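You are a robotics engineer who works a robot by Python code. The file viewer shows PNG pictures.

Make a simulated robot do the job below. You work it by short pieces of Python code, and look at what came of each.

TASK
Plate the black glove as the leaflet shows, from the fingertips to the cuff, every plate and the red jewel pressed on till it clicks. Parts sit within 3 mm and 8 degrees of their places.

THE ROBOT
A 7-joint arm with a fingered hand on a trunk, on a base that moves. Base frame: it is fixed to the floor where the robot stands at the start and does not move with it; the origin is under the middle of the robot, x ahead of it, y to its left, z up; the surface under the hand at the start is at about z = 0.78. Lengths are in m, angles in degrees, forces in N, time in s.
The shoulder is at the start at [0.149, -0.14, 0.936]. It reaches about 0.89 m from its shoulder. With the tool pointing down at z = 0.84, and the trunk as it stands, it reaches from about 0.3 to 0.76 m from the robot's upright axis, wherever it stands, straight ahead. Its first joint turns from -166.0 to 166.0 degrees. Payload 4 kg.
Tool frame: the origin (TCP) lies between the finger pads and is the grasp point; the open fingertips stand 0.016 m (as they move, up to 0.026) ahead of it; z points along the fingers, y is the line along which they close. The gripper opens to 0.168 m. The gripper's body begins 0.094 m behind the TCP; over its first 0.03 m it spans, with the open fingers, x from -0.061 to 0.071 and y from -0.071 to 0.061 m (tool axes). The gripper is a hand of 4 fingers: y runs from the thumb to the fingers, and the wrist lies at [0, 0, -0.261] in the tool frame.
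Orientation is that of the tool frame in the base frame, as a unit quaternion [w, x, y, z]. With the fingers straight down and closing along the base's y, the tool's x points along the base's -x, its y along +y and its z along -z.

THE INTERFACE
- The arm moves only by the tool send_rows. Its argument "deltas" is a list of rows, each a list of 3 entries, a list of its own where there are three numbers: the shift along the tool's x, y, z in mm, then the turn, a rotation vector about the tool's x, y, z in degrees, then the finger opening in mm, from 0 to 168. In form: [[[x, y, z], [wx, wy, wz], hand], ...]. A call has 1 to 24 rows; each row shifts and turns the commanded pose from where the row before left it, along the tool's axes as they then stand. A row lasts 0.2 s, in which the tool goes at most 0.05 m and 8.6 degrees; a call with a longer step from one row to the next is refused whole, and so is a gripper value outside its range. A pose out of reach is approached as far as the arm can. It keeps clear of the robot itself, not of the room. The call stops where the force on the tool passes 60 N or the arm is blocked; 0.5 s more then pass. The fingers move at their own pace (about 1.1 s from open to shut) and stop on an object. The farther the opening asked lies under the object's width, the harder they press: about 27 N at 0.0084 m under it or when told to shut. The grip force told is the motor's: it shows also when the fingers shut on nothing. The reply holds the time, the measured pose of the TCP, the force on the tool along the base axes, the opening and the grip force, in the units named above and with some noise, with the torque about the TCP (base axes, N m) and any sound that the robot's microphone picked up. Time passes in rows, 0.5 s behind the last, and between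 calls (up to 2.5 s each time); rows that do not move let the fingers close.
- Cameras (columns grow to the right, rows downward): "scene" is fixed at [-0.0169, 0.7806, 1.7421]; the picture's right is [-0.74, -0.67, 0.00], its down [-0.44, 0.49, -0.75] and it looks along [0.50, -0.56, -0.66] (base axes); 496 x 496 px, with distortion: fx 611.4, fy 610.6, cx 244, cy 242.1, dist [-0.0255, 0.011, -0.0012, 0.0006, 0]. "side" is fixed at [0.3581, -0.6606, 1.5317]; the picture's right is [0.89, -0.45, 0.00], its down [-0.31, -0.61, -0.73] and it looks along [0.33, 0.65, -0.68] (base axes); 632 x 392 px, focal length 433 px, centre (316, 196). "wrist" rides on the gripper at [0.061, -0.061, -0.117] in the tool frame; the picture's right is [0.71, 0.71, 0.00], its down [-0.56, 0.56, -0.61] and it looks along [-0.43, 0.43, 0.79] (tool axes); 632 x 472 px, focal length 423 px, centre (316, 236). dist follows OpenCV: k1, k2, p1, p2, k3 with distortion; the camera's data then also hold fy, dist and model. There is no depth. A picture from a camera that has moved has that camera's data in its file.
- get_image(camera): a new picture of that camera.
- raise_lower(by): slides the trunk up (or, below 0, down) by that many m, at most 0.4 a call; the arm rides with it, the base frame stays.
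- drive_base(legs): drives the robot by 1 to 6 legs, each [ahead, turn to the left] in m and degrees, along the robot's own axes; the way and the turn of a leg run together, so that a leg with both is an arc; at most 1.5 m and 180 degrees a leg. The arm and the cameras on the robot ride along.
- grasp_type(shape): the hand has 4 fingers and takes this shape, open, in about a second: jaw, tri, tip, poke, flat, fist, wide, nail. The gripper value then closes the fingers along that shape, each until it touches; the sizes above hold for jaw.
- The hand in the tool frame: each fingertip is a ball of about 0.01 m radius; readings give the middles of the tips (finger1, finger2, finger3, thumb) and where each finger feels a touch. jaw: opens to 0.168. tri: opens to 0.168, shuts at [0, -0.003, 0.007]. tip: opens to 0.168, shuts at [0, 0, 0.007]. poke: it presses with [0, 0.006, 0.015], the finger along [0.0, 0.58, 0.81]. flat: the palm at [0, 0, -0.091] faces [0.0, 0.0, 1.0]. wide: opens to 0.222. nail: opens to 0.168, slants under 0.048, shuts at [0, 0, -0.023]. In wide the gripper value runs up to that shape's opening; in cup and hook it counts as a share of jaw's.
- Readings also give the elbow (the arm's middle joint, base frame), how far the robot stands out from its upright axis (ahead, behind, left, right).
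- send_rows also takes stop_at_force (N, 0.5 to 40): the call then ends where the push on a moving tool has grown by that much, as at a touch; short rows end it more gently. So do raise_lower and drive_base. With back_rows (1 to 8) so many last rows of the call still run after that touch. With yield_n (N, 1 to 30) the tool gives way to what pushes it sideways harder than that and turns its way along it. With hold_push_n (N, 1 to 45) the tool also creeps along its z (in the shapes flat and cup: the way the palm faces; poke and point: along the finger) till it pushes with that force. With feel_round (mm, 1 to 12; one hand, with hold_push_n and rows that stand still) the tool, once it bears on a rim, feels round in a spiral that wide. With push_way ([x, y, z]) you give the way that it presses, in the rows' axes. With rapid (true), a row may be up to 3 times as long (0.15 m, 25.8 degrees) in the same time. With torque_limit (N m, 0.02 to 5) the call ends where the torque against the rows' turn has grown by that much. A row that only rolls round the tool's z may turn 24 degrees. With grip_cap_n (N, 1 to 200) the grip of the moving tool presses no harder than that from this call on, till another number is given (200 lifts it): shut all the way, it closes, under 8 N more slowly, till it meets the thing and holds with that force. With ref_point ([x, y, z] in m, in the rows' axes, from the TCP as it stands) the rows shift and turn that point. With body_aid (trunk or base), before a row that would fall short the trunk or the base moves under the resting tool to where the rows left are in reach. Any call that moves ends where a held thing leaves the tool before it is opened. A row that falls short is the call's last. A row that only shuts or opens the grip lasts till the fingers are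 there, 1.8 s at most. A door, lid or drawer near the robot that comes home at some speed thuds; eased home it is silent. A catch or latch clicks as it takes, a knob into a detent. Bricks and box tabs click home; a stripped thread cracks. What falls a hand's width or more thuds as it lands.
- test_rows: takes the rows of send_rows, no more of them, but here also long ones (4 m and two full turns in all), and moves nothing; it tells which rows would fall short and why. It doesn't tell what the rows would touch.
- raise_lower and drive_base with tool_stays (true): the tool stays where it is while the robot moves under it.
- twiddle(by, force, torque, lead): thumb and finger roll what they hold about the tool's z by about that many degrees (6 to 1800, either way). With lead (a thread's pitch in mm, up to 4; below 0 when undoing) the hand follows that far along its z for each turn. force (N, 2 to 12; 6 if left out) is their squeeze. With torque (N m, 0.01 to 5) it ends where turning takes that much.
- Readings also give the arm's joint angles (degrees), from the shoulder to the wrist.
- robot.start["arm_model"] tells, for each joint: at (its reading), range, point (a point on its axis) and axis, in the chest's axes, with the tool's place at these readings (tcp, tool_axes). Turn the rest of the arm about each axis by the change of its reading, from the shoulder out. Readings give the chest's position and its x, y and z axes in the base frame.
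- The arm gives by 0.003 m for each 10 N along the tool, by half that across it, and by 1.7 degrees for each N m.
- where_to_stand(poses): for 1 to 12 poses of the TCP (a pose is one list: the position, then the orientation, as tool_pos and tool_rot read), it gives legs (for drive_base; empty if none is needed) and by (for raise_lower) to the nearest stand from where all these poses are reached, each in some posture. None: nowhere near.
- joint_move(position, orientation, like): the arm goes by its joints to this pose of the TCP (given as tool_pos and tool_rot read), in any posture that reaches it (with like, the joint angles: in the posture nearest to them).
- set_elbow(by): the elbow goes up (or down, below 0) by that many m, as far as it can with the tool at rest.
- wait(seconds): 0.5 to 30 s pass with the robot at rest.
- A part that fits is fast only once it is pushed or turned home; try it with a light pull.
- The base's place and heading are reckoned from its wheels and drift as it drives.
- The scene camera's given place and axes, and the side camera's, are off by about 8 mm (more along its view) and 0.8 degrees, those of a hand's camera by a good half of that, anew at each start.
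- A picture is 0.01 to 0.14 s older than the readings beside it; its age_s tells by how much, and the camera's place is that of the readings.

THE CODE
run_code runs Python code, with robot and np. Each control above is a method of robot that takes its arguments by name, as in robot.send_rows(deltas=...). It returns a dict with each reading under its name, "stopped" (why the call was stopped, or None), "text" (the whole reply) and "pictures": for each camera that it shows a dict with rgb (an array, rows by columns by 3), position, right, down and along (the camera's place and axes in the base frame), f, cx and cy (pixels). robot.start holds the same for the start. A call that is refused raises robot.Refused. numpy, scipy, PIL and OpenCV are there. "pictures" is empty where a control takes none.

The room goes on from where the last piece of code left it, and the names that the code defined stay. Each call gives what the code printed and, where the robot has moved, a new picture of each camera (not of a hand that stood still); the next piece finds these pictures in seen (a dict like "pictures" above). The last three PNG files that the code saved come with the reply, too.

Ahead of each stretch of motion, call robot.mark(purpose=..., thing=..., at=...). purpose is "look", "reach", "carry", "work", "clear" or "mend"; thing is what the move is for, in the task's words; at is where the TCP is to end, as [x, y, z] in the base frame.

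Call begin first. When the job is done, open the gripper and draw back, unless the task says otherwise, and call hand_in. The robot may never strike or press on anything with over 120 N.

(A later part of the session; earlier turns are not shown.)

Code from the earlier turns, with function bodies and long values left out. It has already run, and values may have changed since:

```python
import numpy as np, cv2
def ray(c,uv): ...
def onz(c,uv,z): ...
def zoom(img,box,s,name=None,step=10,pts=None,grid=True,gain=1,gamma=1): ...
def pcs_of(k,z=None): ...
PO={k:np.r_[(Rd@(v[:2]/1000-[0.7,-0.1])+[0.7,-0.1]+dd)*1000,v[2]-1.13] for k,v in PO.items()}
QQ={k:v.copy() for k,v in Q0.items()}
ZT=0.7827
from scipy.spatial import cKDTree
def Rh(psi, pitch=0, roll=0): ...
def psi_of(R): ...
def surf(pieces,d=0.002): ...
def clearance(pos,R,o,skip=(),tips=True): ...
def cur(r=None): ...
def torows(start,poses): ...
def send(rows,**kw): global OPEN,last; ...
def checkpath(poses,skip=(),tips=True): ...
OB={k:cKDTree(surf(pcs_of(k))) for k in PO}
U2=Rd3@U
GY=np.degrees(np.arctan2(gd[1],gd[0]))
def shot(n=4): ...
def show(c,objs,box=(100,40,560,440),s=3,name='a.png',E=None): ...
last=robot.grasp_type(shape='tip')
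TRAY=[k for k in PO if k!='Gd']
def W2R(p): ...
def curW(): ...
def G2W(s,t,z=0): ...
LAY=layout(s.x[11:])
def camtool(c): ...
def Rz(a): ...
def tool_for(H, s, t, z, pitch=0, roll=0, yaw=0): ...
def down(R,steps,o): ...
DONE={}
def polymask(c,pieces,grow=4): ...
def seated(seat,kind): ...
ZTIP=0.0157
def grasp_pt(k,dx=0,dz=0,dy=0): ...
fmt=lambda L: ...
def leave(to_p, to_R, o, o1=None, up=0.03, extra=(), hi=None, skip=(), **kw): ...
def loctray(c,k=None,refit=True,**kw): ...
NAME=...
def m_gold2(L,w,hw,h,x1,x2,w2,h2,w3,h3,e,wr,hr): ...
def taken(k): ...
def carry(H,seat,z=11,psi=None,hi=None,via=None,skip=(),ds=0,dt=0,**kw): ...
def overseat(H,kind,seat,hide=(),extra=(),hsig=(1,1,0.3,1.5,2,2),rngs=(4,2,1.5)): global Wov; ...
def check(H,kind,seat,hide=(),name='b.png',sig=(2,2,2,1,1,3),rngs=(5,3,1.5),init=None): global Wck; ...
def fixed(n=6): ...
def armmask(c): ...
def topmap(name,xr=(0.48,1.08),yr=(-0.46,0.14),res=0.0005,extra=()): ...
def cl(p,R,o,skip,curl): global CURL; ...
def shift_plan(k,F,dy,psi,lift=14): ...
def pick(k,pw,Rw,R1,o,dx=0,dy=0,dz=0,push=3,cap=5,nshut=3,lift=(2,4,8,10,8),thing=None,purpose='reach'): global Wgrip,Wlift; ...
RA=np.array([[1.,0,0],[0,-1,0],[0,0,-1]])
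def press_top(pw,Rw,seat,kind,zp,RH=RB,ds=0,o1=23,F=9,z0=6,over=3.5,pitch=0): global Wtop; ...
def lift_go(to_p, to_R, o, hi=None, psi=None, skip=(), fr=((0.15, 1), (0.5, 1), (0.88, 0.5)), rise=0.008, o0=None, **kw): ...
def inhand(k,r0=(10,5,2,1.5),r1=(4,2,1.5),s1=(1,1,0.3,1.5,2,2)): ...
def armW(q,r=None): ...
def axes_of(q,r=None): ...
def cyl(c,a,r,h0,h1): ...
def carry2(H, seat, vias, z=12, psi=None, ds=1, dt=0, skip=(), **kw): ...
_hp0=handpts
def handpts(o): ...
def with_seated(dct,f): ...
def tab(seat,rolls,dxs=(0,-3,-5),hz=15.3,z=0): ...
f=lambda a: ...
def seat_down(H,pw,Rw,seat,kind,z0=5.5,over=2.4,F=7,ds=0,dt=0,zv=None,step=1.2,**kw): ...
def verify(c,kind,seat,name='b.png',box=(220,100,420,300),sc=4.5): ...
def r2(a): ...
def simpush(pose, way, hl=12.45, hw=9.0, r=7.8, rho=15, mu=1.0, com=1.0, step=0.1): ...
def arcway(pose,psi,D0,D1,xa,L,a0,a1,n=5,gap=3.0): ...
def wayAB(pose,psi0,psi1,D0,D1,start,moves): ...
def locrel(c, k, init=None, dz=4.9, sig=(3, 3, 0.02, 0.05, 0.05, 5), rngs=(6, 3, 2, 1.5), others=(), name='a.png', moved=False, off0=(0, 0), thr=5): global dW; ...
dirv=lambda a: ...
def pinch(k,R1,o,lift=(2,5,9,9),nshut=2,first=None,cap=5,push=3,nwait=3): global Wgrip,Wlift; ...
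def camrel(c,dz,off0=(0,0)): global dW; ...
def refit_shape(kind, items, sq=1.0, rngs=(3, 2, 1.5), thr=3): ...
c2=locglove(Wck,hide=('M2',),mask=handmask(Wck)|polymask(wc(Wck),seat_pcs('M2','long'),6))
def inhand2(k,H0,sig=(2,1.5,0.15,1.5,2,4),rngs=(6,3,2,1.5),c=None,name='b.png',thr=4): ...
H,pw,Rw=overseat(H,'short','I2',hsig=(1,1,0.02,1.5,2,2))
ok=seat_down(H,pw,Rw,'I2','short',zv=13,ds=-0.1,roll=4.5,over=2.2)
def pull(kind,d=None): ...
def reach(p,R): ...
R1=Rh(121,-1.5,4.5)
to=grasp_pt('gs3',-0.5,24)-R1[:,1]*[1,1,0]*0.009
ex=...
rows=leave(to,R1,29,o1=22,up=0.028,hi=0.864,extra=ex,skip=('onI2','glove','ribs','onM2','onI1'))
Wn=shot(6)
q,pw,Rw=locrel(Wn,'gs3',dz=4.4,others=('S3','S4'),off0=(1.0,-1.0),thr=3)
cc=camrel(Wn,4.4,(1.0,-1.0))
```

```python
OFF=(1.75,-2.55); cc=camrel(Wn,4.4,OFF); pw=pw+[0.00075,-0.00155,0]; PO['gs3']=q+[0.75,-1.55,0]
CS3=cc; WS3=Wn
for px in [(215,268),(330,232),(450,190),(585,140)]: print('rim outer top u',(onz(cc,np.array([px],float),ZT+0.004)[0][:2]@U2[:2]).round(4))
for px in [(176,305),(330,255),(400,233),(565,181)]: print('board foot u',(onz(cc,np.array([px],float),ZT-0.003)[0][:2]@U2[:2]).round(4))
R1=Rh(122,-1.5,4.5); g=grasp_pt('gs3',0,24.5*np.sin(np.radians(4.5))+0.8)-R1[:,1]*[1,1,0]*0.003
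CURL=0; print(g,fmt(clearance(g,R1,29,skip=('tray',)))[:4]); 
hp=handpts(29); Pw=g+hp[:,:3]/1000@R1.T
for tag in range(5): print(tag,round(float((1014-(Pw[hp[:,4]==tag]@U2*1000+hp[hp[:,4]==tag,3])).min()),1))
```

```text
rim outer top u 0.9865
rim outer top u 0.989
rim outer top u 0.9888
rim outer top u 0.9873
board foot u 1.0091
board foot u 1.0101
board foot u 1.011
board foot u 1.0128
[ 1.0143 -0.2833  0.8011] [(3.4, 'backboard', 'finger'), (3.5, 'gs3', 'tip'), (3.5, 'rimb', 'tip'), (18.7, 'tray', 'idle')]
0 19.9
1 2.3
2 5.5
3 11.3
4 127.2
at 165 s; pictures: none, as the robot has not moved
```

```python
ct=camtool(Wn)
def onx(c,px,x):
    d=ray(c,np.array([px],float)); d=np.array(d).reshape(-1,3)[0]; o=np.array(c['position']); return (o+d*(x-o[0])/d[0])*1000
for xx in(0.009,0.011,0.013):
    print(xx,'thumb disc',onx(ct,(149,140),xx).round(1),'ring',onx(ct,(98,110),xx).round(1),onx(ct,(188,172),xx).round(1),onx(ct,(130,106),xx).round(1),' f2 disc',onx(ct,(465,379),xx).round(1),onx(ct,(450,352),xx).round(1),onx(ct,(470,368),xx).round(1))
print(_hp0(29)[_hp0(29)[:,4]==1][:7])
zoom(Wn['rgb'],(400,310,520,420),7,'a.png',gamma=0.6); zoom(Wn['rgb'],(60,85,220,225),6,'b.png')
```

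```text
0.009 thumb disc [  9.  -58.3 -41.4] ring [  9.  -68.6 -43.7] [  9.  -48.4 -42.3] [  9.  -65.  -35.1]  f2 disc [  9.   60.2 -42.8] [  9.   55.1 -34.9] [  9.   67.4 -35.2]
0.011 thumb disc [ 11.  -58.4 -44.6] ring [ 11.  -68.3 -46.8] [ 11.  -49.  -45.5] [ 11.  -64.9 -38.6]  f2 disc [ 11.   55.4 -46. ] [ 11.   50.5 -38.3] [ 11.   62.3 -38.6]
0.013 thumb disc [ 13.  -58.6 -47.8] ring [ 13.  -68.  -49.9] [ 13.  -49.5 -48.6] [ 13.  -64.7 -42. ]  f2 disc [ 13.   50.6 -49.1] [ 13.   45.9 -41.8] [ 13.   57.2 -42.1]
[[   0.       39.5     -16.       12.        1.    ]
 [   0.       46.5     -29.       13.        1.    ]
 [   0.       53.5     -42.       14.        1.    ]
 [   0.       53.5     -42.       14.        1.    ]
 [   0.       50.6667  -63.       15.        1.    ]
 [   0.       47.8333  -84.       16.        1.    ]
 [   0.       45.     -105.       17.        1.    ]]
at 165 s; pictures: a.png, b.png
```

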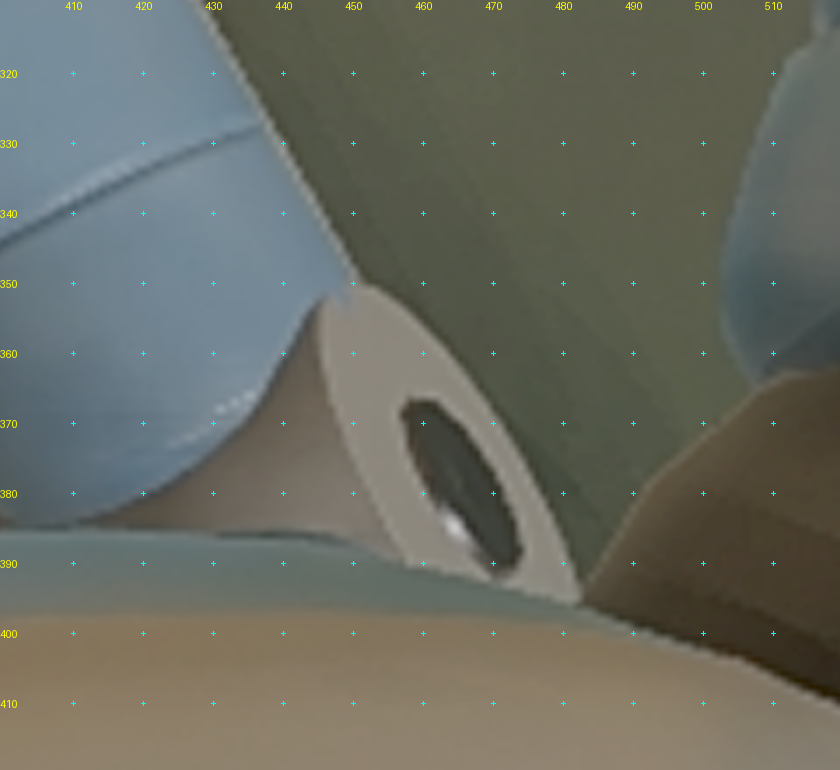

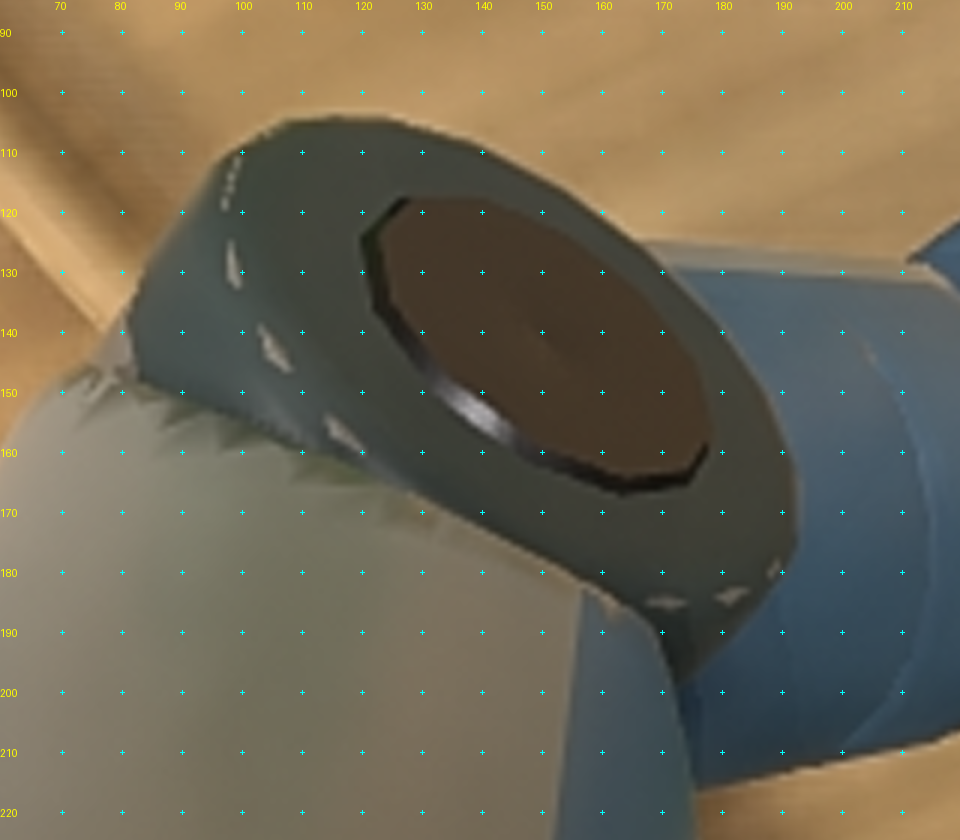

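```python
KN=np.array([[o_,*onx(ct,px,0.0102)[1:]] for o_,px in((38,(133,135)),(31,(146,138)),(29,(149,140)),(17.6,(171,154)),(15,(175,157)),(0,(213,183)))]); print(KN.round(1))
kf=np.polyfit(KN[:,0],-KN[:,1],2); kf1=np.polyfit(KN[:3,0],-KN[:3,1],1); print(np.polyval(kf,[45,50,55]),np.polyval(kf1,[45,50,55]))
def knuck_u(p,R,o):
    ky=np.polyval(kf,o) if o<38 else max(np.polyval(kf,o),np.polyval(kf1,o)); t=np.linspace(0,6.3,24)
    P=np.array([[x,sg_*(ky+10.5*np.cos(a)),-43.5+10.5*np.sin(a)] for x in(-10,10) for a in t for sg_ in(1,-1)])/1000
    return round(float(((p+P@R.T)@U2).max()*1000),1)
print('now',knuck_u(pw,Rw,29))
for psi,roll,o in((126,3.5,50),(127,3,50),(128,3,50),(128,4,50),(128,3,46),(127,3,52)):
    R=Rh(psi,-1.5,roll); D=o+20; g=grasp_pt('gs3',0,D/2*np.sin(np.radians(roll))+0.8)-R[:,1]*[1,1,0]*(D/2-20.8)/1000
    hp=handpts(o); Pw=g+hp[:,:3]/1000@R.T; CURL=0
    print(psi,roll,o,'knuckle',knuck_u(g,R,o),'idle',round(float((Pw[hp[:,4]==2]@U2*1000+hp[hp[:,4]==2,3]).max()),1),fmt(clearance(g,R,o,skip=('tray','backboard')))[:3])
```

```text
[[ 38.  -61.2 -45.4]
 [ 31.  -59.  -43.4]
 [ 29.  -58.4 -43.3]
 [ 17.6 -53.4 -42.6]
 [ 15.  -52.4 -42.6]
 [  0.  -42.8 -41.7]]
[62.5492 63.1922 63.5266] [63.4187 64.9939 66.5692]
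now 1012.5
126 3.5 50 knuckle 1011.0 idle 1006.6 [(3.2, 'gs3', 'tip'), (4.6, 'rimb', 'tip'), (6.1, 'S4', 'tip')]
127 3 50 knuckle 1011.0 idle 1008.7 [(3.0, 'gs3', 'tip'), (4.3, 'rimb', 'tip'), (6.6, 'S4', 'tip')]
128 3 50 knuckle 1010.7 idle 1010.8 [(3.0, 'gs3', 'tip'), (4.5, 'rimb', 'tip'), (7.1, 'S4', 'tip')]
128 4 50 knuckle 1009.9 idle 1010.5 [(3.5, 'gs3', 'tip'), (5.3, 'rimb', 'tip'), (7.1, 'S4', 'tip')]
128 3 46 knuckle 1011.3 idle 1012.5 [(2.9, 'gs3', 'tip'), (4.3, 'rimb', 'tip'), (10.0, 'S4', 'tip')]
127 3 52 knuckle 1010.7 idle 1007.9 [(3.0, 'gs3', 'tip'), (4.4, 'rimb', 'tip'), (5.3, 'S4', 'tip')]
at 165 s; pictures: none, as the robot has not moved
```

```python
R1=Rh(126.5,-1.5,4); o=52; D=o+20; g=grasp_pt('gs3',0,D/2*np.sin(np.radians(4))+1.0)-R1[:,1]*[1,1,0]*(D/2-21)/1000
print(knuck_u(g,R1,o),fmt(clearance(g,R1,o,skip=('tray','backboard')))[:3])
top=np.r_[g[:2],pw[2]-0.002]
poses=[(pw*0.45+top*0.55,Rh(124,-1.5,4.3),36),(top,R1,48),(top*0.75+g*0.25,R1,o),(top*0.45+g*0.55,R1,o),(top*0.15+g*0.85,R1,o),(g,R1,o)]
R2=Rh(127.5,-1.5,1.2); g2=np.r_[g[:2],ZT+ZTIP+0.0017]
poses+=[(g*0.6+g2*0.4,Rh(127,-1.5,3),45),(g*0.25+g2*0.75,Rh(127.3,-1.5,2),38),(g2,R2,31)]
print([knuck_u(*p_) for p_ in poses],checkpath(poses,('gs3','backboard')))
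robot.mark(purpose='reach',thing='short green finger plate',at=W2R(g2).tolist())
send(torows((pw,Rw),poses),stop_at_force=5)
pred=PO['gs3']-np.r_[R1[:2,1]*9.5,0]
Wsw=shot(4); q,pw,Rw=locrel(Wsw,'gs3',dz=4.4,init=pred,others=('S3','S4'),sig=(4,4,0.02,0.05,0.05,10),rngs=(12,6,3,1.5),off0=OFF,thr=3)
d_=Rw.T@(np.r_[q[:2]/1000,ZT]-pw); print('part in tool',(d_*1000).round(1),'skew',round(q[2]+180-psi_of(Rw)%360,1))
```

```text
1010.3 [(3.8, 'gs3', 'tip'), (5.3, 'S4', 'tip'), (5.3, 'rimb', 'tip')]
[1009.7, 1009.2, 1010.3, 1010.3, 1010.3, 1010.3, 1008.9, 1007.5, 1006.1] (np.float64(5.3), 'S4', 'tip', 5)
t 167.1 pos [1004.5 -287.4  805.7] psi 127.5 z [ 0.033 -0.001 -0.999] F [0.7, 0.6, 0.6] w 33.4 gf 5.0 q [25.8, -20.5, 69.9, 27.5, 1.1, 80.7, -34.9] stop None {"joints allow a turn about the tool's z of": [240.0, -130.0]}
gs3 [1009.3 -288.8  -52.3] diff [ 0.1 -1.4 -1.8] err 0.38 154
S3 [ 996.6 -224.9   71.6] diff [0.1 0.2 0.8] err 0.12 146
S4 [ 947.6 -304.1   94.2] diff [ 0.4 -0.2 -1. ] err 0.22 163
tool [1005.4 -289.5  800.7] 127.6 [ 0.035 -0.002 -0.999]
part in tool [-1.4  3.  18.1] skew 0.1
at 167 s; pictures: scene, wrist, side, a.png
```

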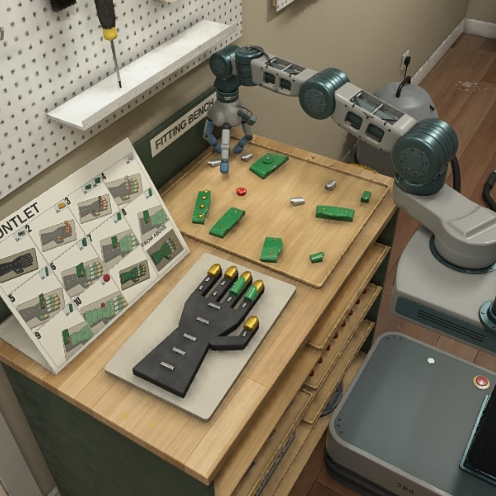

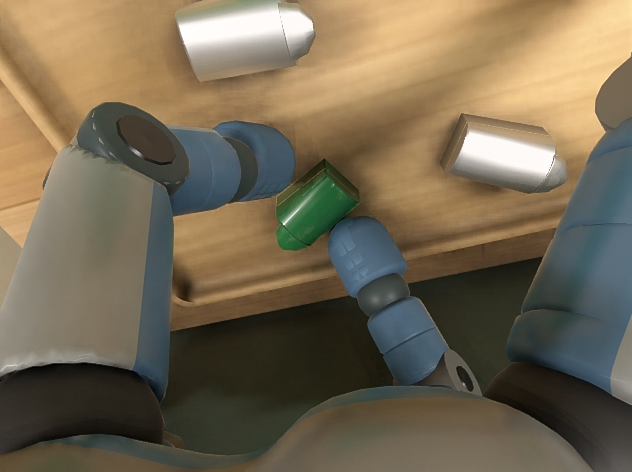

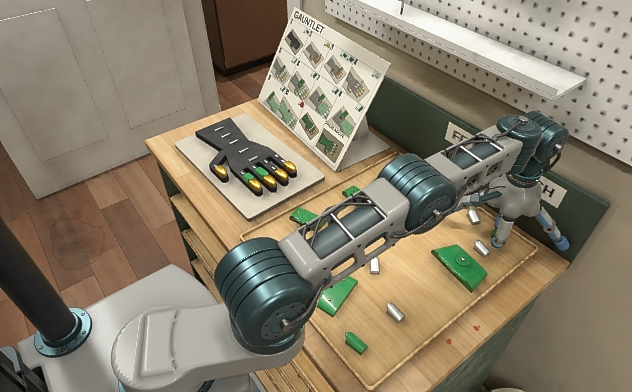

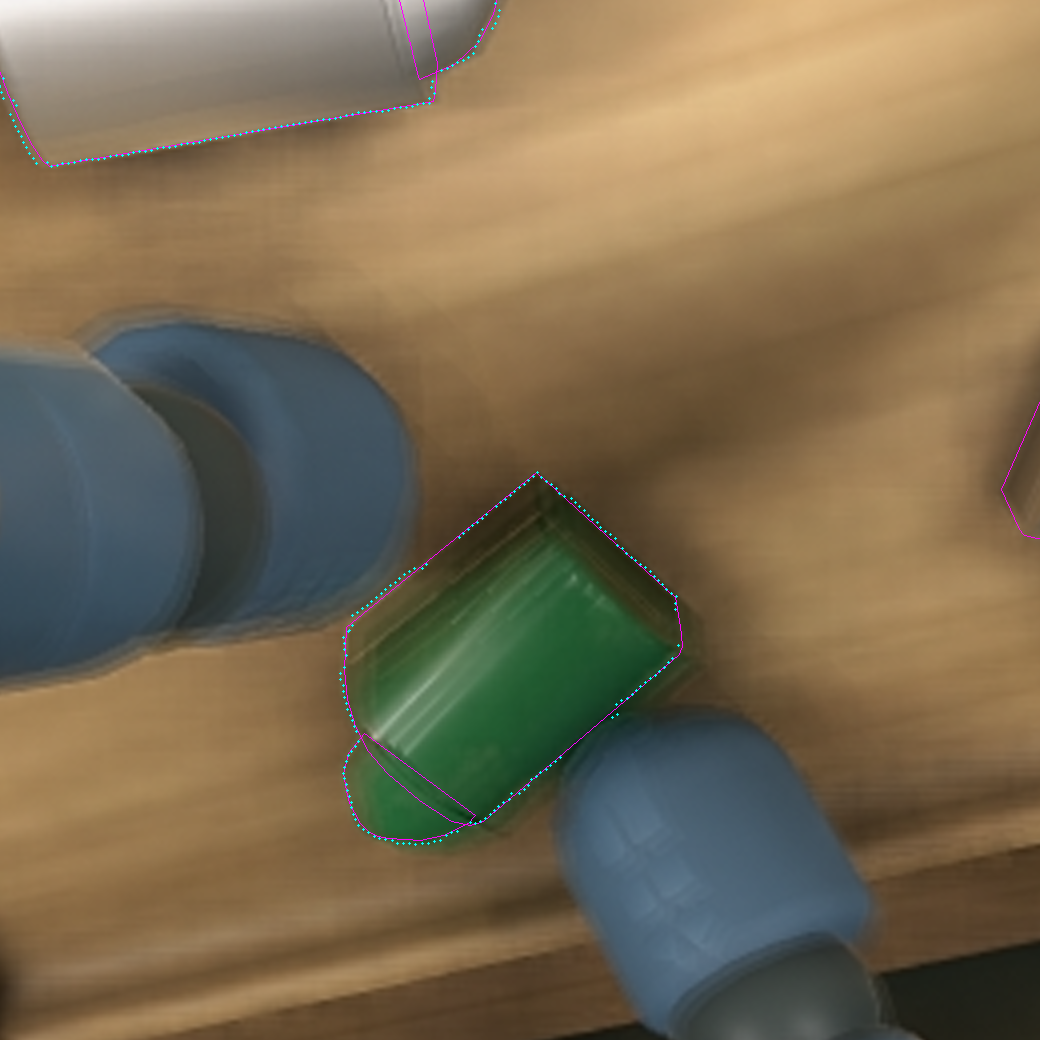

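```python
PO['gs3']=q; PO['S3']=np.array([996.6,-224.9,71.6]); PO['S4']=np.array([947.5,-304.0,94.2]); CS4=camrel(Wsw,4.4,OFF)
pinch('gs3',R2,31,first=[-0.6,0.8,0],lift=(2,5,9,9))
H=inhand2('gs3',(np.array([-0.001,0,0.0158]),R2.T@Rz(q[2])),sig=(2,1.5,0.02,1.5,2,4))
```

```text
t 169.7 pos [1002.7 -287.8  803.7] psi 127.5 z [ 0.033 -0.001 -0.999] F [-0.1, -0.6, 3.4] w 18.0 gf 5.4 q [25.4, -20.1, 70.2, 27.3, 1.5, 80.6, -35.3] stop None {'mean force': [-0.64, -0.54, 2.43], 'touch': [None, [0.0001, 0.0103, 0.0084], None, [0.0024, -0.0126, 0.0115]], "joints allow a turn about the tool's z of": [210.0, -130.0]}
[[0.1101, 0.0001, -0.002], [0.0003, 0.017, 0.0064], [-0.1088, 0.0, -0.0011], [0.0, -0.0171, 0.0057]]
t 171.0 pos [1004.7 -287.4  826.6] psi 127.6 z [ 0.033 -0.001 -0.999] F [-0.5, -1.3, -0.6] w 18.3 gf 4.8 q [22.8, -16.8, 68.7, 25.4, 1.7, 83.9, -36.2] stop None {'touch': [None, [0.0002, 0.0103, 0.0083], None, [0.0003, -0.0102, 0.0085]], "joints allow a turn about the tool's z of": [230.0, -130.0]}
[[0.1022, -0.0008, 0.0028], [0.0003, 0.017, 0.0064], [-0.1025, 0.0007, 0.0021], [0.0, -0.0171, 0.0057]]
in hand [-1.24  0.15 15.81] [-0.15  1.12 -1.12] [179.85   1.12  -1.12] err 0.28 108
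at 171 s; pictures: scene, wrist, side, b.png
```

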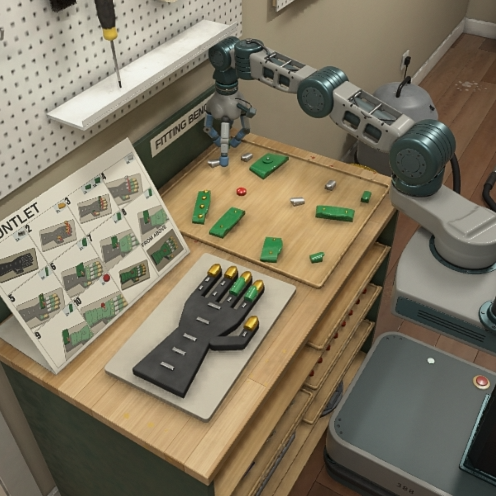

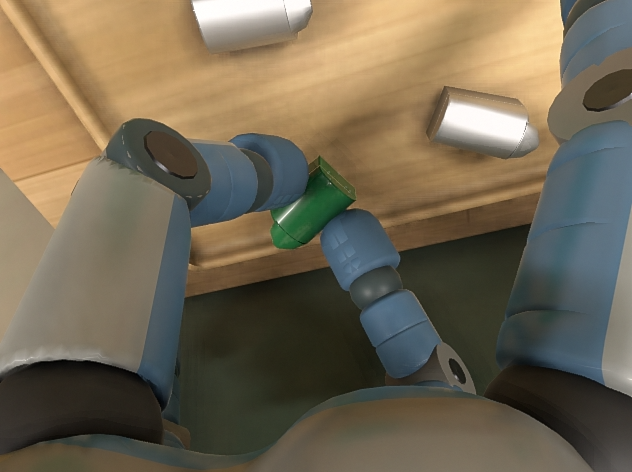

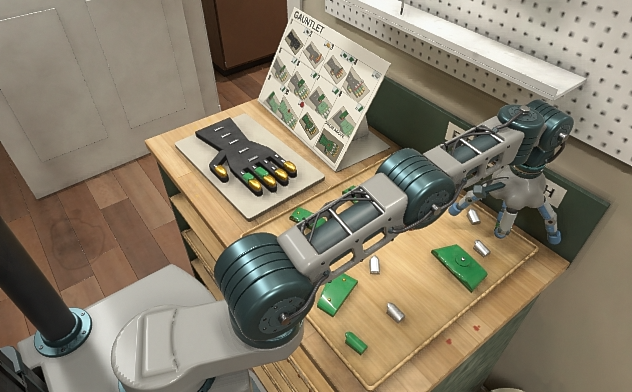

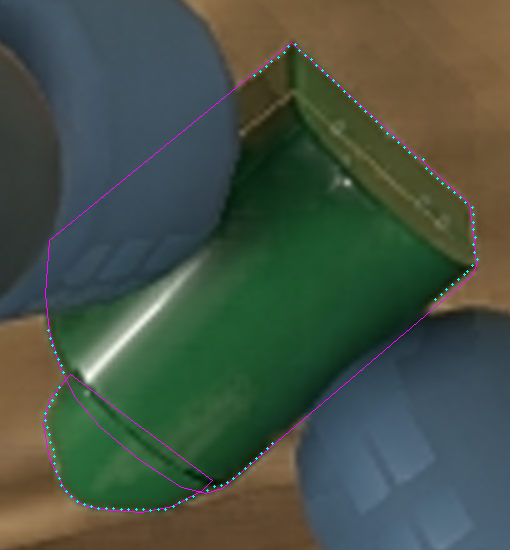

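```python
taken('gs3'); CURL=2
print(fmt(clearance(*tool_for(H,*LAY['T2'],0),18))[:3])
rows,p1=carry2(H,'T2',[(0.990,-0.278,0.833,0.02),(0.87,-0.175,0.845,0.3),(0.72,-0.02,0.864,0.7)],z=17,ds=-0.5)
robot.mark(purpose='carry',thing='short green finger plate',at=W2R(p1).tolist())
send(rows)
H,pw,Rw=overseat(H,'short','T2',hsig=(1,1,0.02,1.5,2,2))
```

```text
[(3.3, 'glove', 'tip'), (7.2, 'onT1', 'tip'), (7.3, 'ribs', 'tip')]
21 rows, clearance (np.float64(11.7), 'backboard', 'idle', 0)
every row is in reach
t 175.7 pos [519.2 205.9 848. ] psi 102.3 z [ 0.019 -0.021 -1.   ] F [-0.3, -1.0, 0.3] w 18.4 gf 4.8 q [16.4, -91.4, 50.0, 55.6, 5.2, 75.4, 66.9] stop None {'touch': [None, [0.0, 0.0109, 0.008], None, [-0.0006, -0.0097, 0.0081]], "joints allow a turn about the tool's z of": [170.0, -240.0]}
in hand moved [ 0.03  0.1   0.    0.4  -2.65 -0.23] 0.15 [-1.26  0.25 15.81]
located: shift [ 0.62  1.89 -1.  ] [-0.16  0.23  0.1 ] n 434 med 0.59
T2 s,t,z [-1.37 -0.37 14.79] yaw,pitch,roll [ 0.06 -3.08 -0.07]
dW [-0.  -0.6  5.1]
at 176 s; pictures: scene, wrist, side, b.png
```

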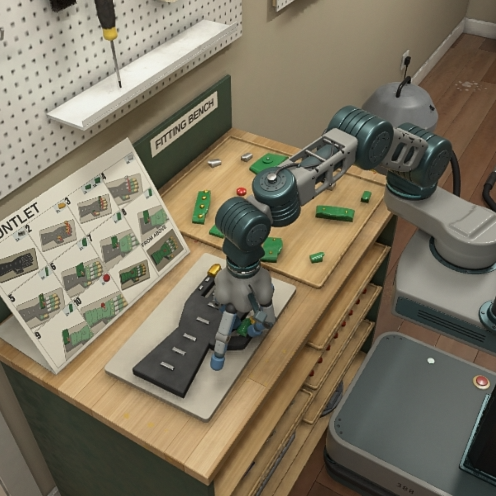

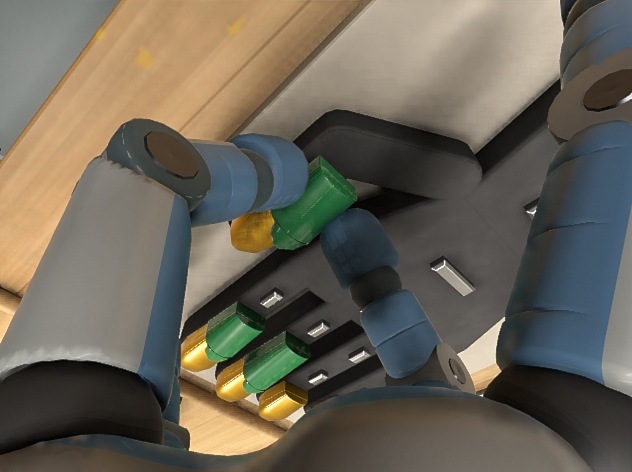

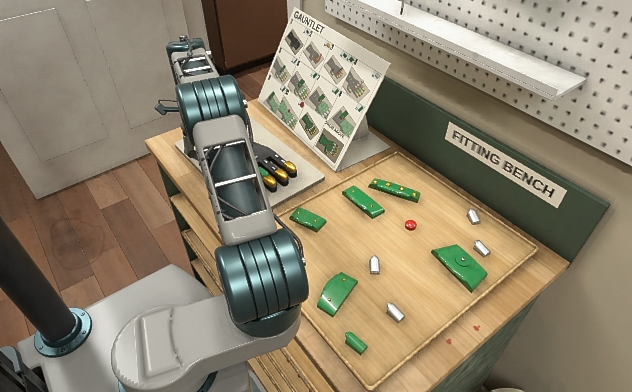

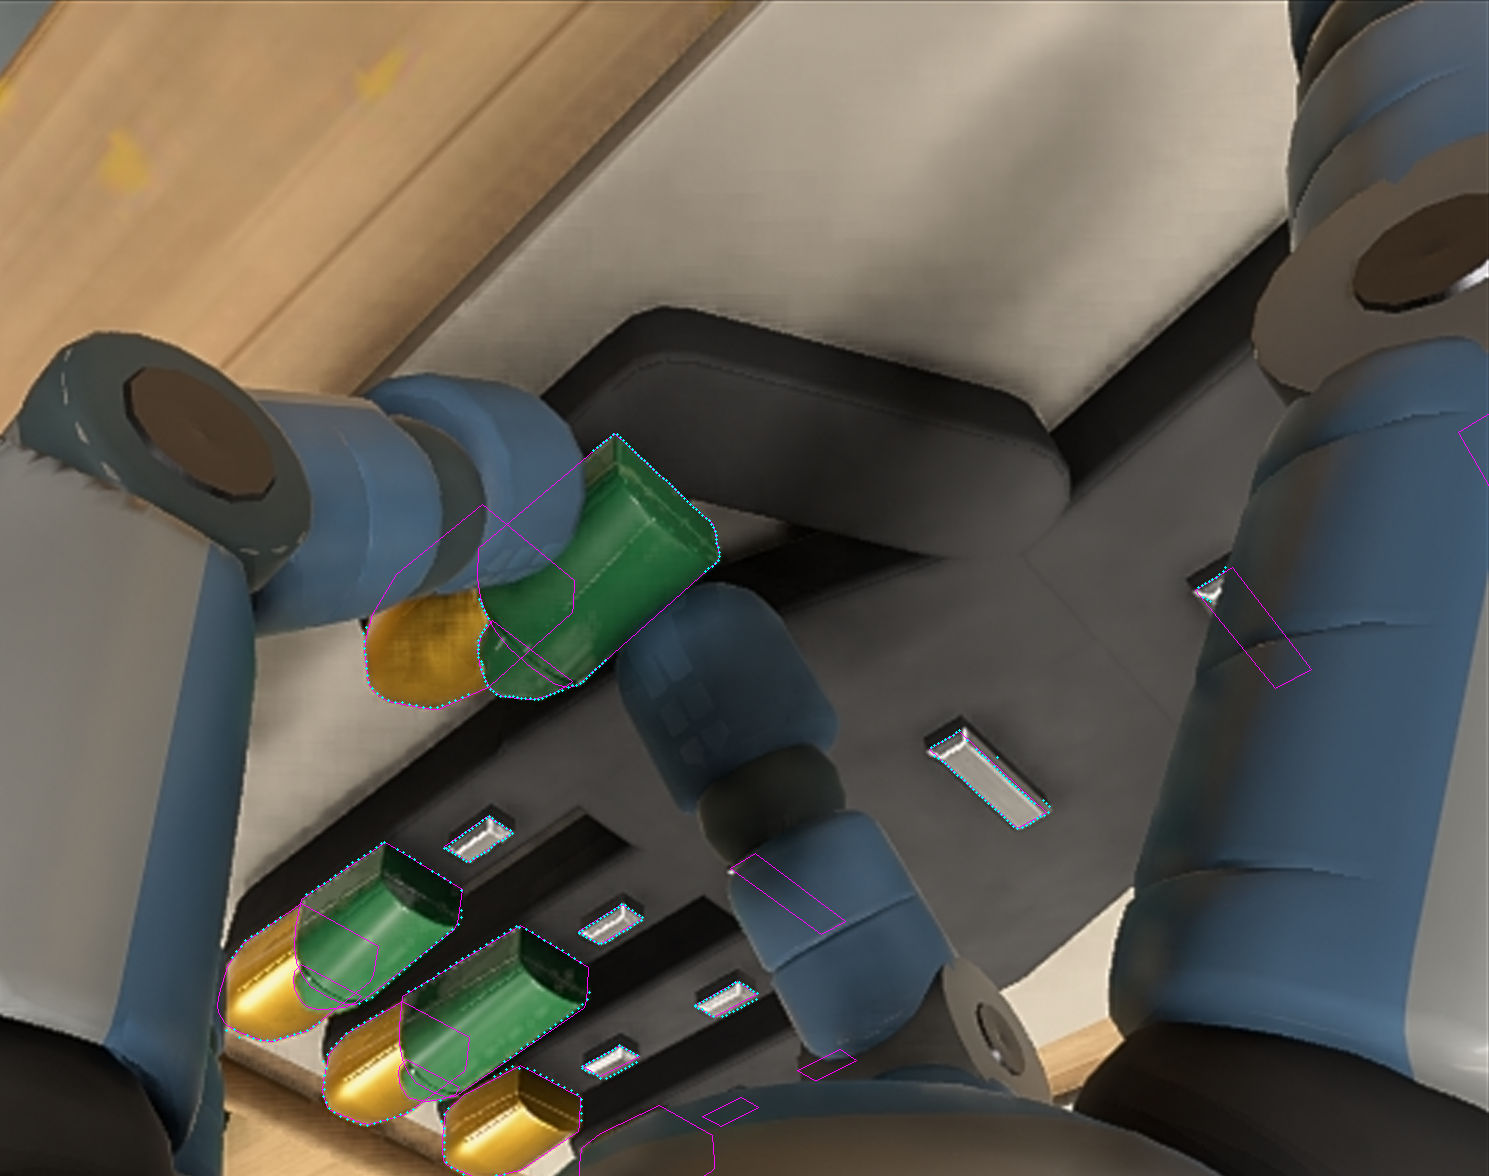

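```python
ok=seat_down(H,pw,Rw,'T2','short',zv=12,ds=-0.1,pitch=-1.2,over=2.2); print(ok)
if ok: pull('short')
pw,Rw,a,b=check(H,'short','T2',sig=(2,2,0.5,0.5,0.5,2),rngs=(3,2,1.5),name=None); verify(Wck,'short','T2')
```

```text
5 rows, clearance (np.float64(8.6), 'glove', 'tip', 4)
t 178.4 pos [520.1 203.6 833.5] psi 101.9 z [ 0.015  0.019 -1.   ] F [-2.2, 1.0, 4.5] w 17.5 gf 4.4 q [19.9, -94.0, 50.6, 57.7, 2.1, 70.8, 69.3] stop None {'touch': [None, [0.0001, 0.0099, 0.0084], None, [0.0001, -0.0103, 0.0086]], "joints allow a turn about the tool's z of": [100.0, -240.0], 'heard': 'snap'}
True
t 179.4 pos [520.6 202.9 836.2] psi 101.8 z [ 0.014  0.011 -1.   ] F [-1.9, 0.0, -0.9] w 16.6 gf 4.5 q [19.6, -93.7, 50.3, 57.6, 2.1, 71.2, 69.3] stop None {'mean force': [-2.63, -0.23, -1.36], 'touch': [None, [-0.0005, 0.0086, 0.0084], None, [0.0001, -0.0098, 0.0093]], "joints allow a turn about the tool's z of": [100.0, -240.0]}
located: shift [ 2.74 -0.01 -2.32] [-0.05 -0.11  0.17] n 353 med 0.52
seen T2 s,t,z [ 1.49  1.1  -1.63] yaw,pitch,roll [ 1.   -0.34  0.05]
as held T2 s,t,z [1.62 1.69 0.31] yaw,pitch,roll [-0.32 -1.11  0.31]
located: shift [ 2.74 -0.02 -2.34] [-0.05 -0.12  0.18] n 355 med 0.52
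T2 s,t,z [ 0.79  0.26 -0.  ] yaw,pitch,roll [ 1.24 -0.   -0.  ]
err 0.52 105
at 179 s; pictures: scene, wrist, side, b.png
```

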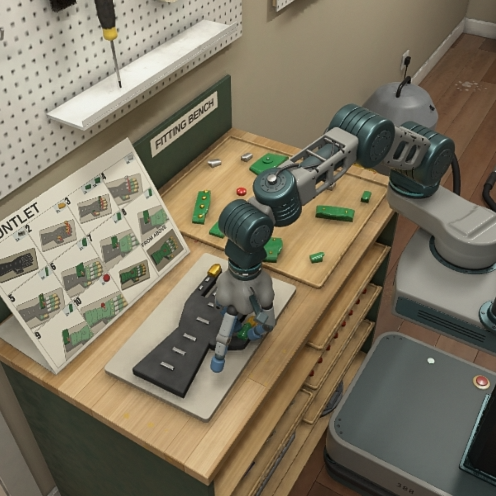

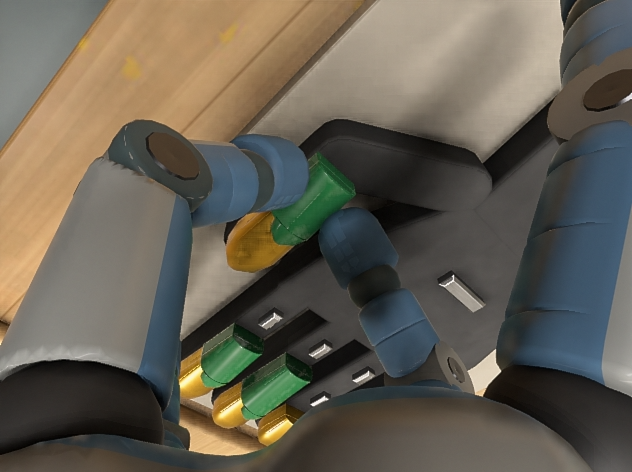

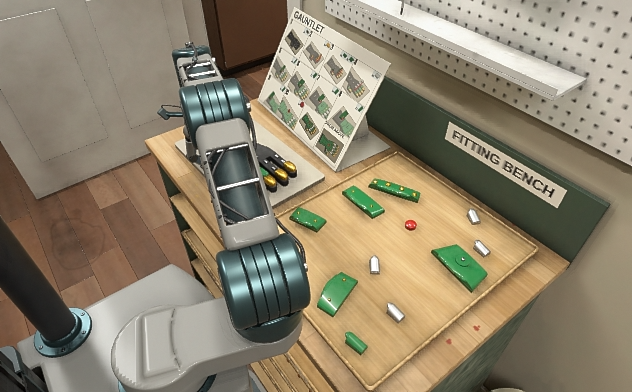

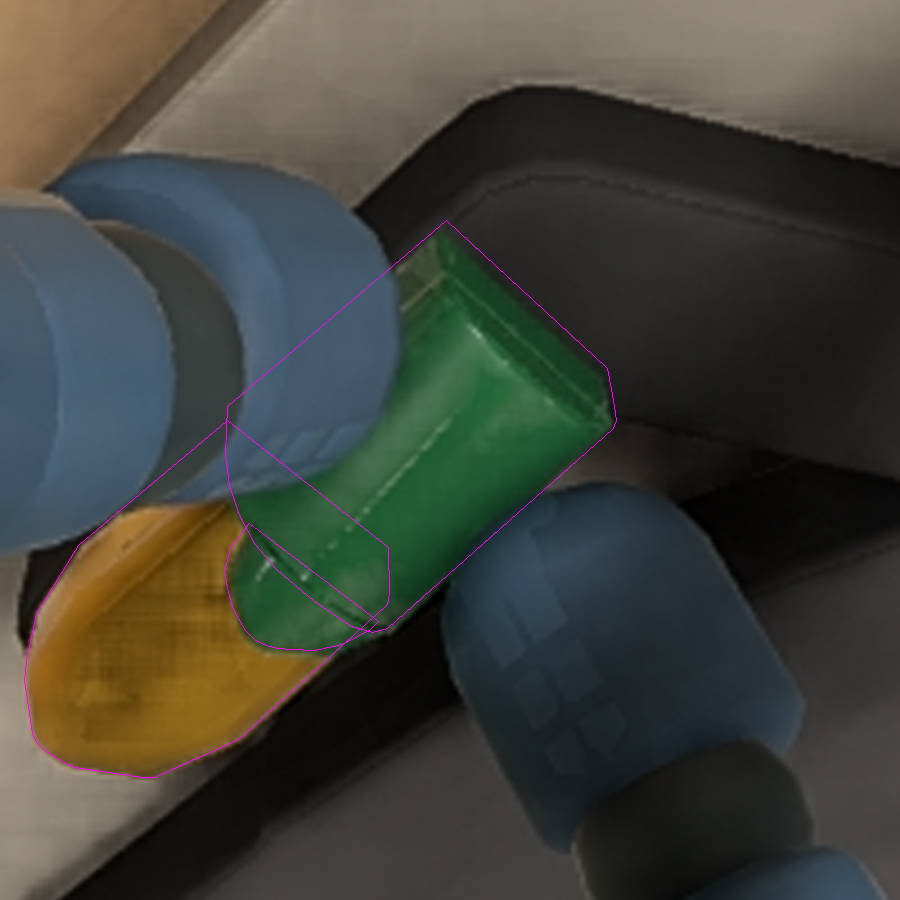

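```python
seated('T2','short'); CURL=0
R1=Rh(PO['gl2'][2],0,0); to=grasp_pt('gl2',-2.5,22)
for o,cu,dz in((31,0,0),(17,1,0),(17,2,6)):
    CURL=cu; print(fmt(clearance(grasp_pt('gl2',-2.5,dz),R1,o,skip=('gl2',)))[:3])
CURL=0; p0=curW()[0]
ex=[(np.array([0.555,0.0,0.866]),Rh(105),31),(np.array([0.58,-0.22,0.850]),Rh(108),31),(np.r_[to[:2]+[-0.002,0.02],0.834],R1,31)]
rows=leave(to,R1,31,o1=24,up=0.032,hi=0.866,extra=ex,skip=('onT2','glove','ribs','onT1'))
robot.mark(purpose='reach',thing='long green finger plate',at=W2R(to).tolist())
send(rows)
Wn=shot(6); q,pw,Rw=locrel(Wn,'gl2',dz=5.8,others=('cB','S2'),thr=3)
```

```text
[(-0.4, 'rimn', 'tip'), (14.6, 'cB', 'idle'), (19.2, 'tray', 'idle')]
[(5.1, 'rimn', 'tip'), (5.9, 'cB', 'idle'), (11.2, 'tray', 'idle')]
[(4.4, 'cB', 'idle'), (8.8, 'rimn', 'tip'), (9.2, 'tray', 'idle')]
18 rows, clearance (np.float64(16.2), 'gl2', 'tip', 17)
every row is in reach
t 184.1 pos [ 595.2 -364.   825.7] psi 110.6 z [-0.002  0.001 -1.   ] F [1.2, 0.2, -0.1] w 30.6 gf 0.1 q [91.4, -97.0, 7.3, 128.6, -0.1, 44.1, -5.8] stop None {"joints allow a turn about the tool's z of": [180.0, -160.0]}
gl2 [ 591.1 -360.   108.2] diff [-1.8  1.6 -2.1] err 0.82 141
cB [ 614.5 -252.1  118.4] diff [-1.2  1.4 -0.1] err 0.06 136
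S2 [ 688.8 -342.7  102.7] diff [-2.   1.9  0.6] err 0.28 75
tool [ 595.7 -363.1  819. ] 110.6 [-0.001  0.003 -1.   ]
at 184 s; pictures: scene, wrist, side, a.png
```

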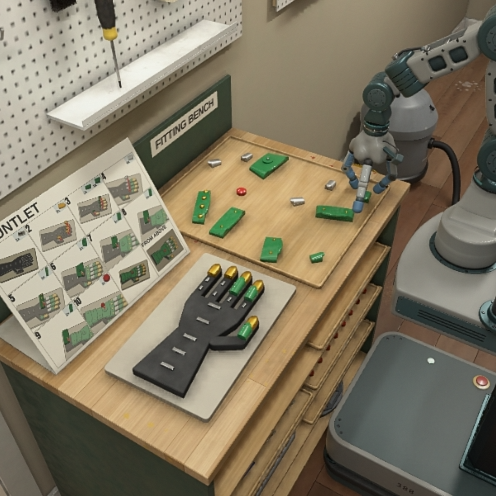

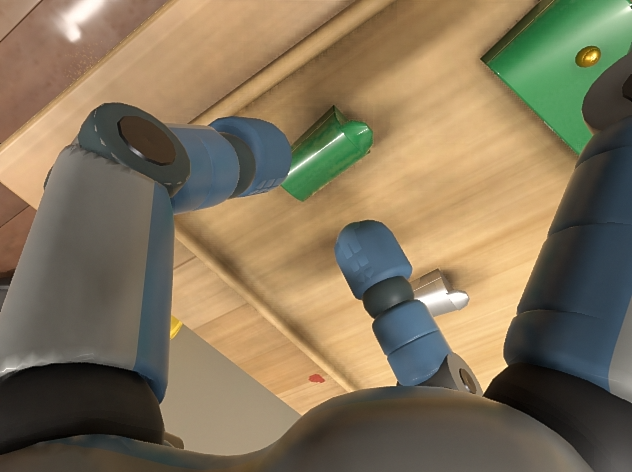

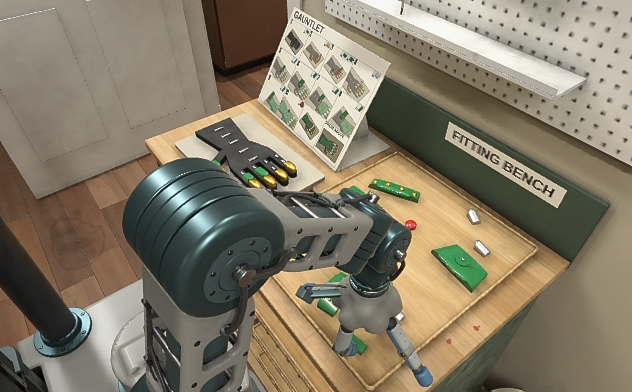

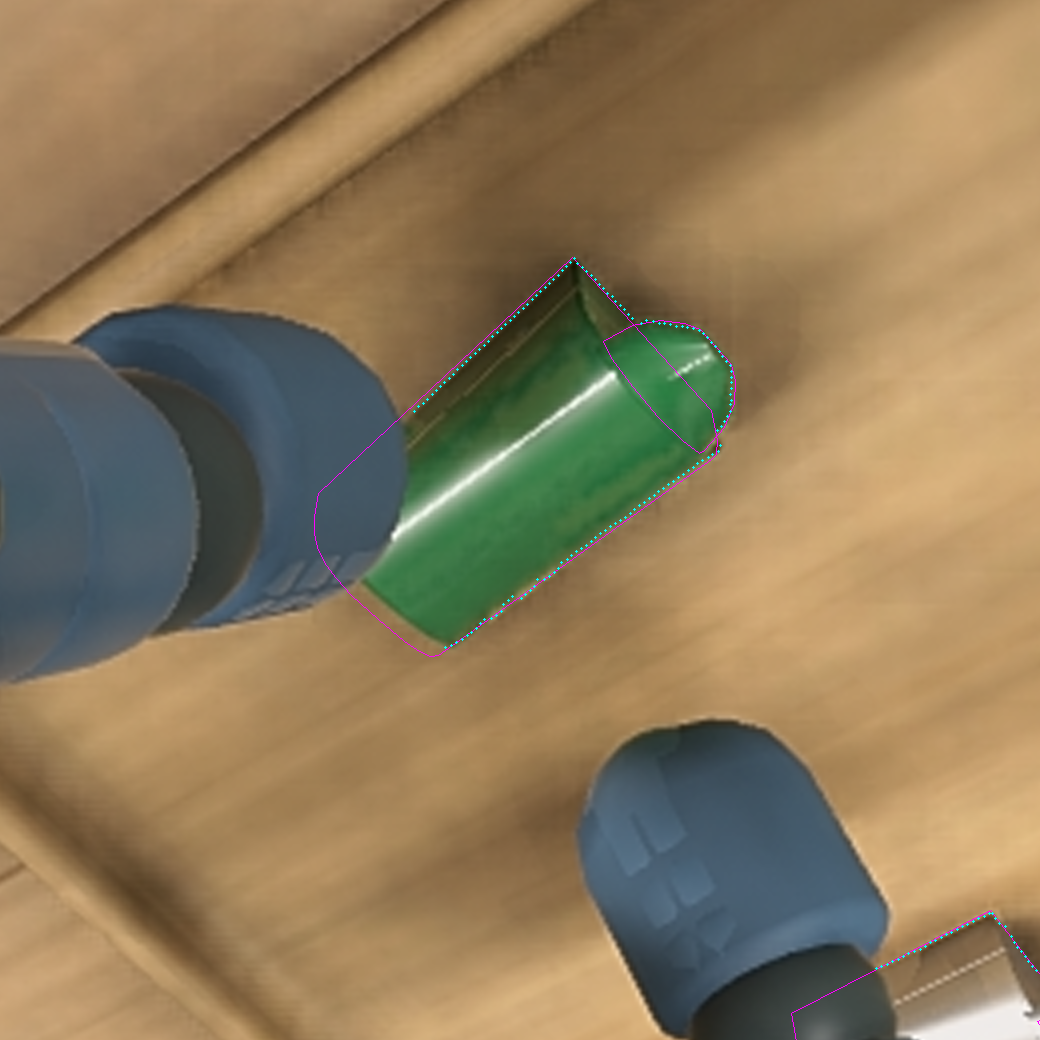

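```python
OFF=(1.5,-1.6); cc=camrel(Wn,5.8,OFF); QQ['long'][5]=11.6
ql2=refit_shape('long',[(c2,G2W(*LAY['M2']),Rz(GY),np.array([.5,.5,.3,.1,.1,.3])),(cc,np.r_[PO['gl2'][:2]/1000,ZT],Rz(110),np.array([2,2,0.6,0.1,0.1,3.]))],sq=0.7,rngs=(4,2,1.5)); QQ['long']=ql2
q,pw,Rw=locrel(Wn,'gl2',dz=5.8,others=('cB','S2'),thr=3,off0=OFF,name=None)
for px in [(340,38),(290,75),(245,106)]: print('rim inner foot u',(onz(cc,np.array([px],float),ZT)[0][:2]@U2[:2]).round(4))
for px in [(300,42),(260,72),(200,118)]: print('rim outer u',(onz(cc,np.array([px],float),ZT+0.002)[0][:2]@U2[:2]).round(4))
print('part u',q[:2]@U2[:2])
```

```text
shape [36.22 19.89 21.36  4.84 -0.04 11.96 17.97  6.89 14.55 14.14  2.87]
poses [[ 0.04 -0.06  0.27 -0.01  0.    0.3 ]
 [ 1.5   0.   -3.84  0.02  0.   -0.5 ]]
[0.2, 0.15]
gl2 [ 592.6 -361.4  109. ] diff [-0.2  0.2 -1.2] err 0.74 140
cB [ 616.  -253.7  118.4] diff [ 0.3 -0.2 -0.1] err 0.07 136
S2 [ 690.4 -344.3  102.9] diff [-0.5  0.4  0.8] err 0.29 74
tool [ 597.2 -364.7  819. ] 110.6 [-0.001  0.003 -1.   ]
rim inner foot u 0.4911
rim inner foot u 0.4916
rim inner foot u 0.4914
rim outer u 0.484
rim outer u 0.4842
rim outer u 0.4849
part u 523.0538478493546
at 184 s; pictures: a.png
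```

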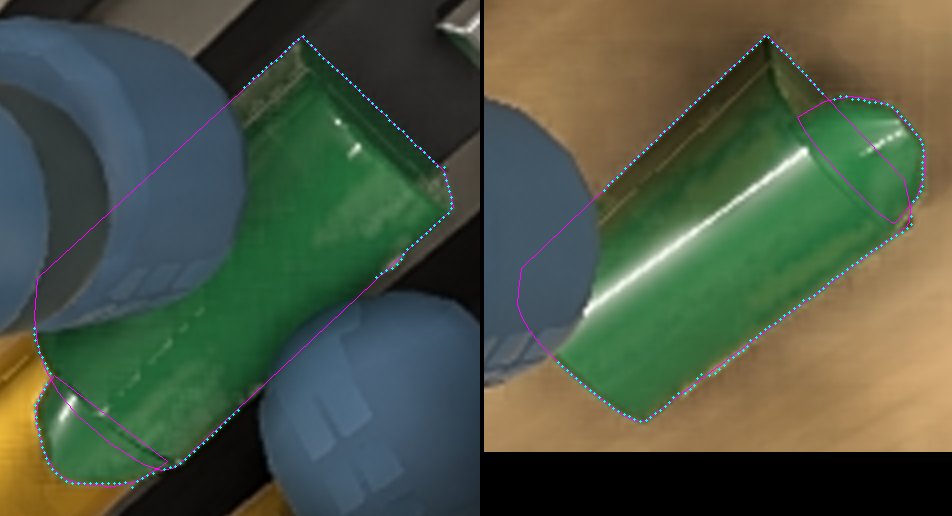

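```python
QQ['long']=np.array([36.0,20,21,6.,7.,12,17.5,6.8,14,14,2.2])
ql2=refit_shape('long',[(c2,G2W(*LAY['M2']),Rz(GY),np.array([.3,.3,.03,.05,.05,.2])),(cc,np.r_[PO['gl2'][:2]/1000,ZT],Rz(110),np.array([2,2,0.05,0.05,0.05,3.]))],sq=1.5,rngs=(4,3,2,1.5)); QQ['long']=ql2
q,pw,Rw=locrel(Wn,'gl2',dz=5.8,others=('cB','S2'),thr=3,off0=OFF,name=None)
PO['gl2']=q; CURL=0
for o,dy in((31,0),(27,-1),(27,-2),(29,-2.5)):
    print(o,dy,fmt(clearance(grasp_pt('gl2',-2.5,0,dy),Rh(q[2]),o,skip=('gl2',)))[:2])
```

```text
shape [36.23 20.   19.81  6.55  8.75 10.15 18.1   6.79 14.44 14.62  2.15]
poses [[ 0.15 -0.11  0.01  0.   -0.    0.09]
 [-0.41  0.3  -0.02  0.01  0.   -0.07]]
[0.24, 0.22]
gl2 [ 592.4 -361.3  109.9] diff [-0.4  0.3 -0.3] err 0.21 156
cB [ 616.  -253.7  118.4] diff [ 0.3 -0.2 -0.1] err 0.07 136
S2 [ 690.4 -344.3  102.9] diff [-0.5  0.4  0.8] err 0.29 74
tool [ 597.2 -364.7  819. ] 110.6 [-0.001  0.003 -1.   ]
31 0 [(-0.7, 'rimn', 'tip'), (14.6, 'cB', 'idle')]
27 -1 [(1.7, 'rimn', 'tip'), (14.0, 'cB', 'idle')]
27 -2 [(2.4, 'rimn', 'tip'), (13.4, 'cB', 'idle')]
29 -2.5 [(2.1, 'rimn', 'tip'), (13.1, 'cB', 'idle')]
at 184 s; pictures: a.png
```

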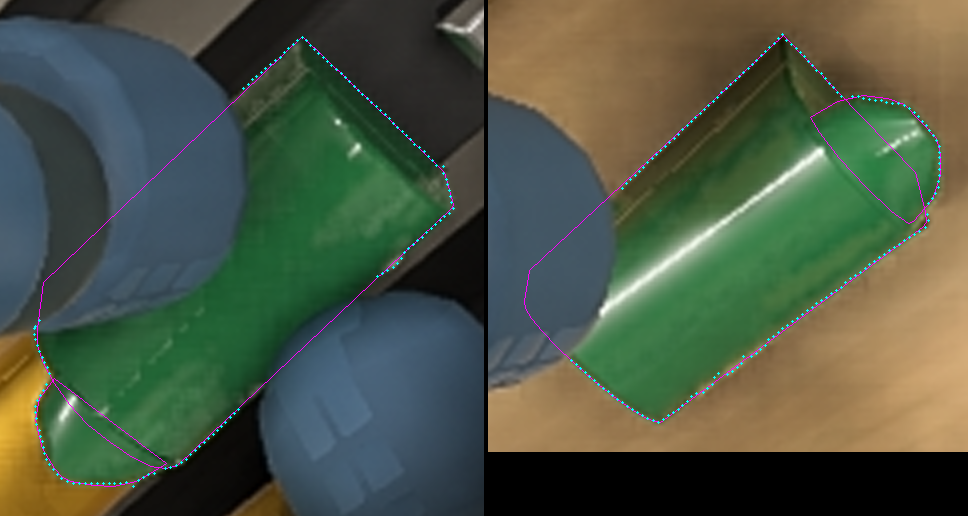

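```python
qs=QQ['long'].copy(); qs[0]=25.2; QQ['short']=qs
for s_ in DONE: seated(s_,DONE[s_])
OB['gs1']=cKDTree(surf(pcs_of('gs1')))
R1=Rh(q[2]); CURL=0
pick('gl2',pw,Rw,R1,27,dx=-2.7,dy=-1.5,nshut=2,lift=(2,5,8,10,8))
H=inhand2('gl2',(np.array([0.0027,0,0.0157]),RA@np.eye(3) if False else R1.T@Rz(q[2])),sig=(2,1.5,0.02,1.5,2,4))
```

```text
4 rows, clearance (np.float64(2.7), 'rimn', 'tip', 3)
t 185.1 pos [ 594.8 -363.   805.5] psi 110.0 z [ 0.  0. -1.] F [-0.5, 0.3, 0.5] w 26.0 gf 0.0 q [90.9, -97.1, 10.0, 130.2, 0.0, 39.9, -4.7] stop None {"joints allow a turn about the tool's z of": [180.0, -160.0]}
t 187.3 pos [ 594.7 -361.7  803.4] psi 110.0 z [ 0.  0. -1.] F [0.1, 0.4, 1.4] w 15.7 gf 4.8 q [90.9, -97.1, 10.3, 130.4, 0.0, 39.3, -4.7] stop None {'mean force': [-0.55, 0.04, 1.96], 'touch': [None, [-0.0001, 0.0103, 0.0093], None, [0.0, -0.0093, 0.0081]], "joints allow a turn about the tool's z of": [180.0, -160.0]}
[[0.1092, 0.0002, -0.0009], [-0.0004, 0.0171, 0.0069], [-0.1082, 0.0006, -0.0005], [0.0, -0.0171, 0.0064]]
t 188.8 pos [ 594.9 -360.6  836. ] psi 110.0 z [ 0.  0. -1.] F [0.7, 0.4, -0.5] w 15.3 gf 4.7 q [90.4, -96.7, 5.0, 128.8, 0.0, 46.1, -4.6] stop None {'touch': [None, [-0.0004, 0.0097, 0.009], None, [0.0001, -0.0082, 0.0081]], "joints allow a turn about the tool's z of": [180.0, -160.0]}
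[[0.1027, -0.0002, 0.0034], [-0.0004, 0.0171, 0.0069], [-0.1018, 0.0002, 0.0026], [0.0002, -0.0154, 0.0052]]
in hand [ 1.81 -0.   15.7 ] [-179.77    1.19    2.72] [0.23 1.19 2.72] err 0.25 139
at 189 s; pictures: scene, wrist, side, b.png
```

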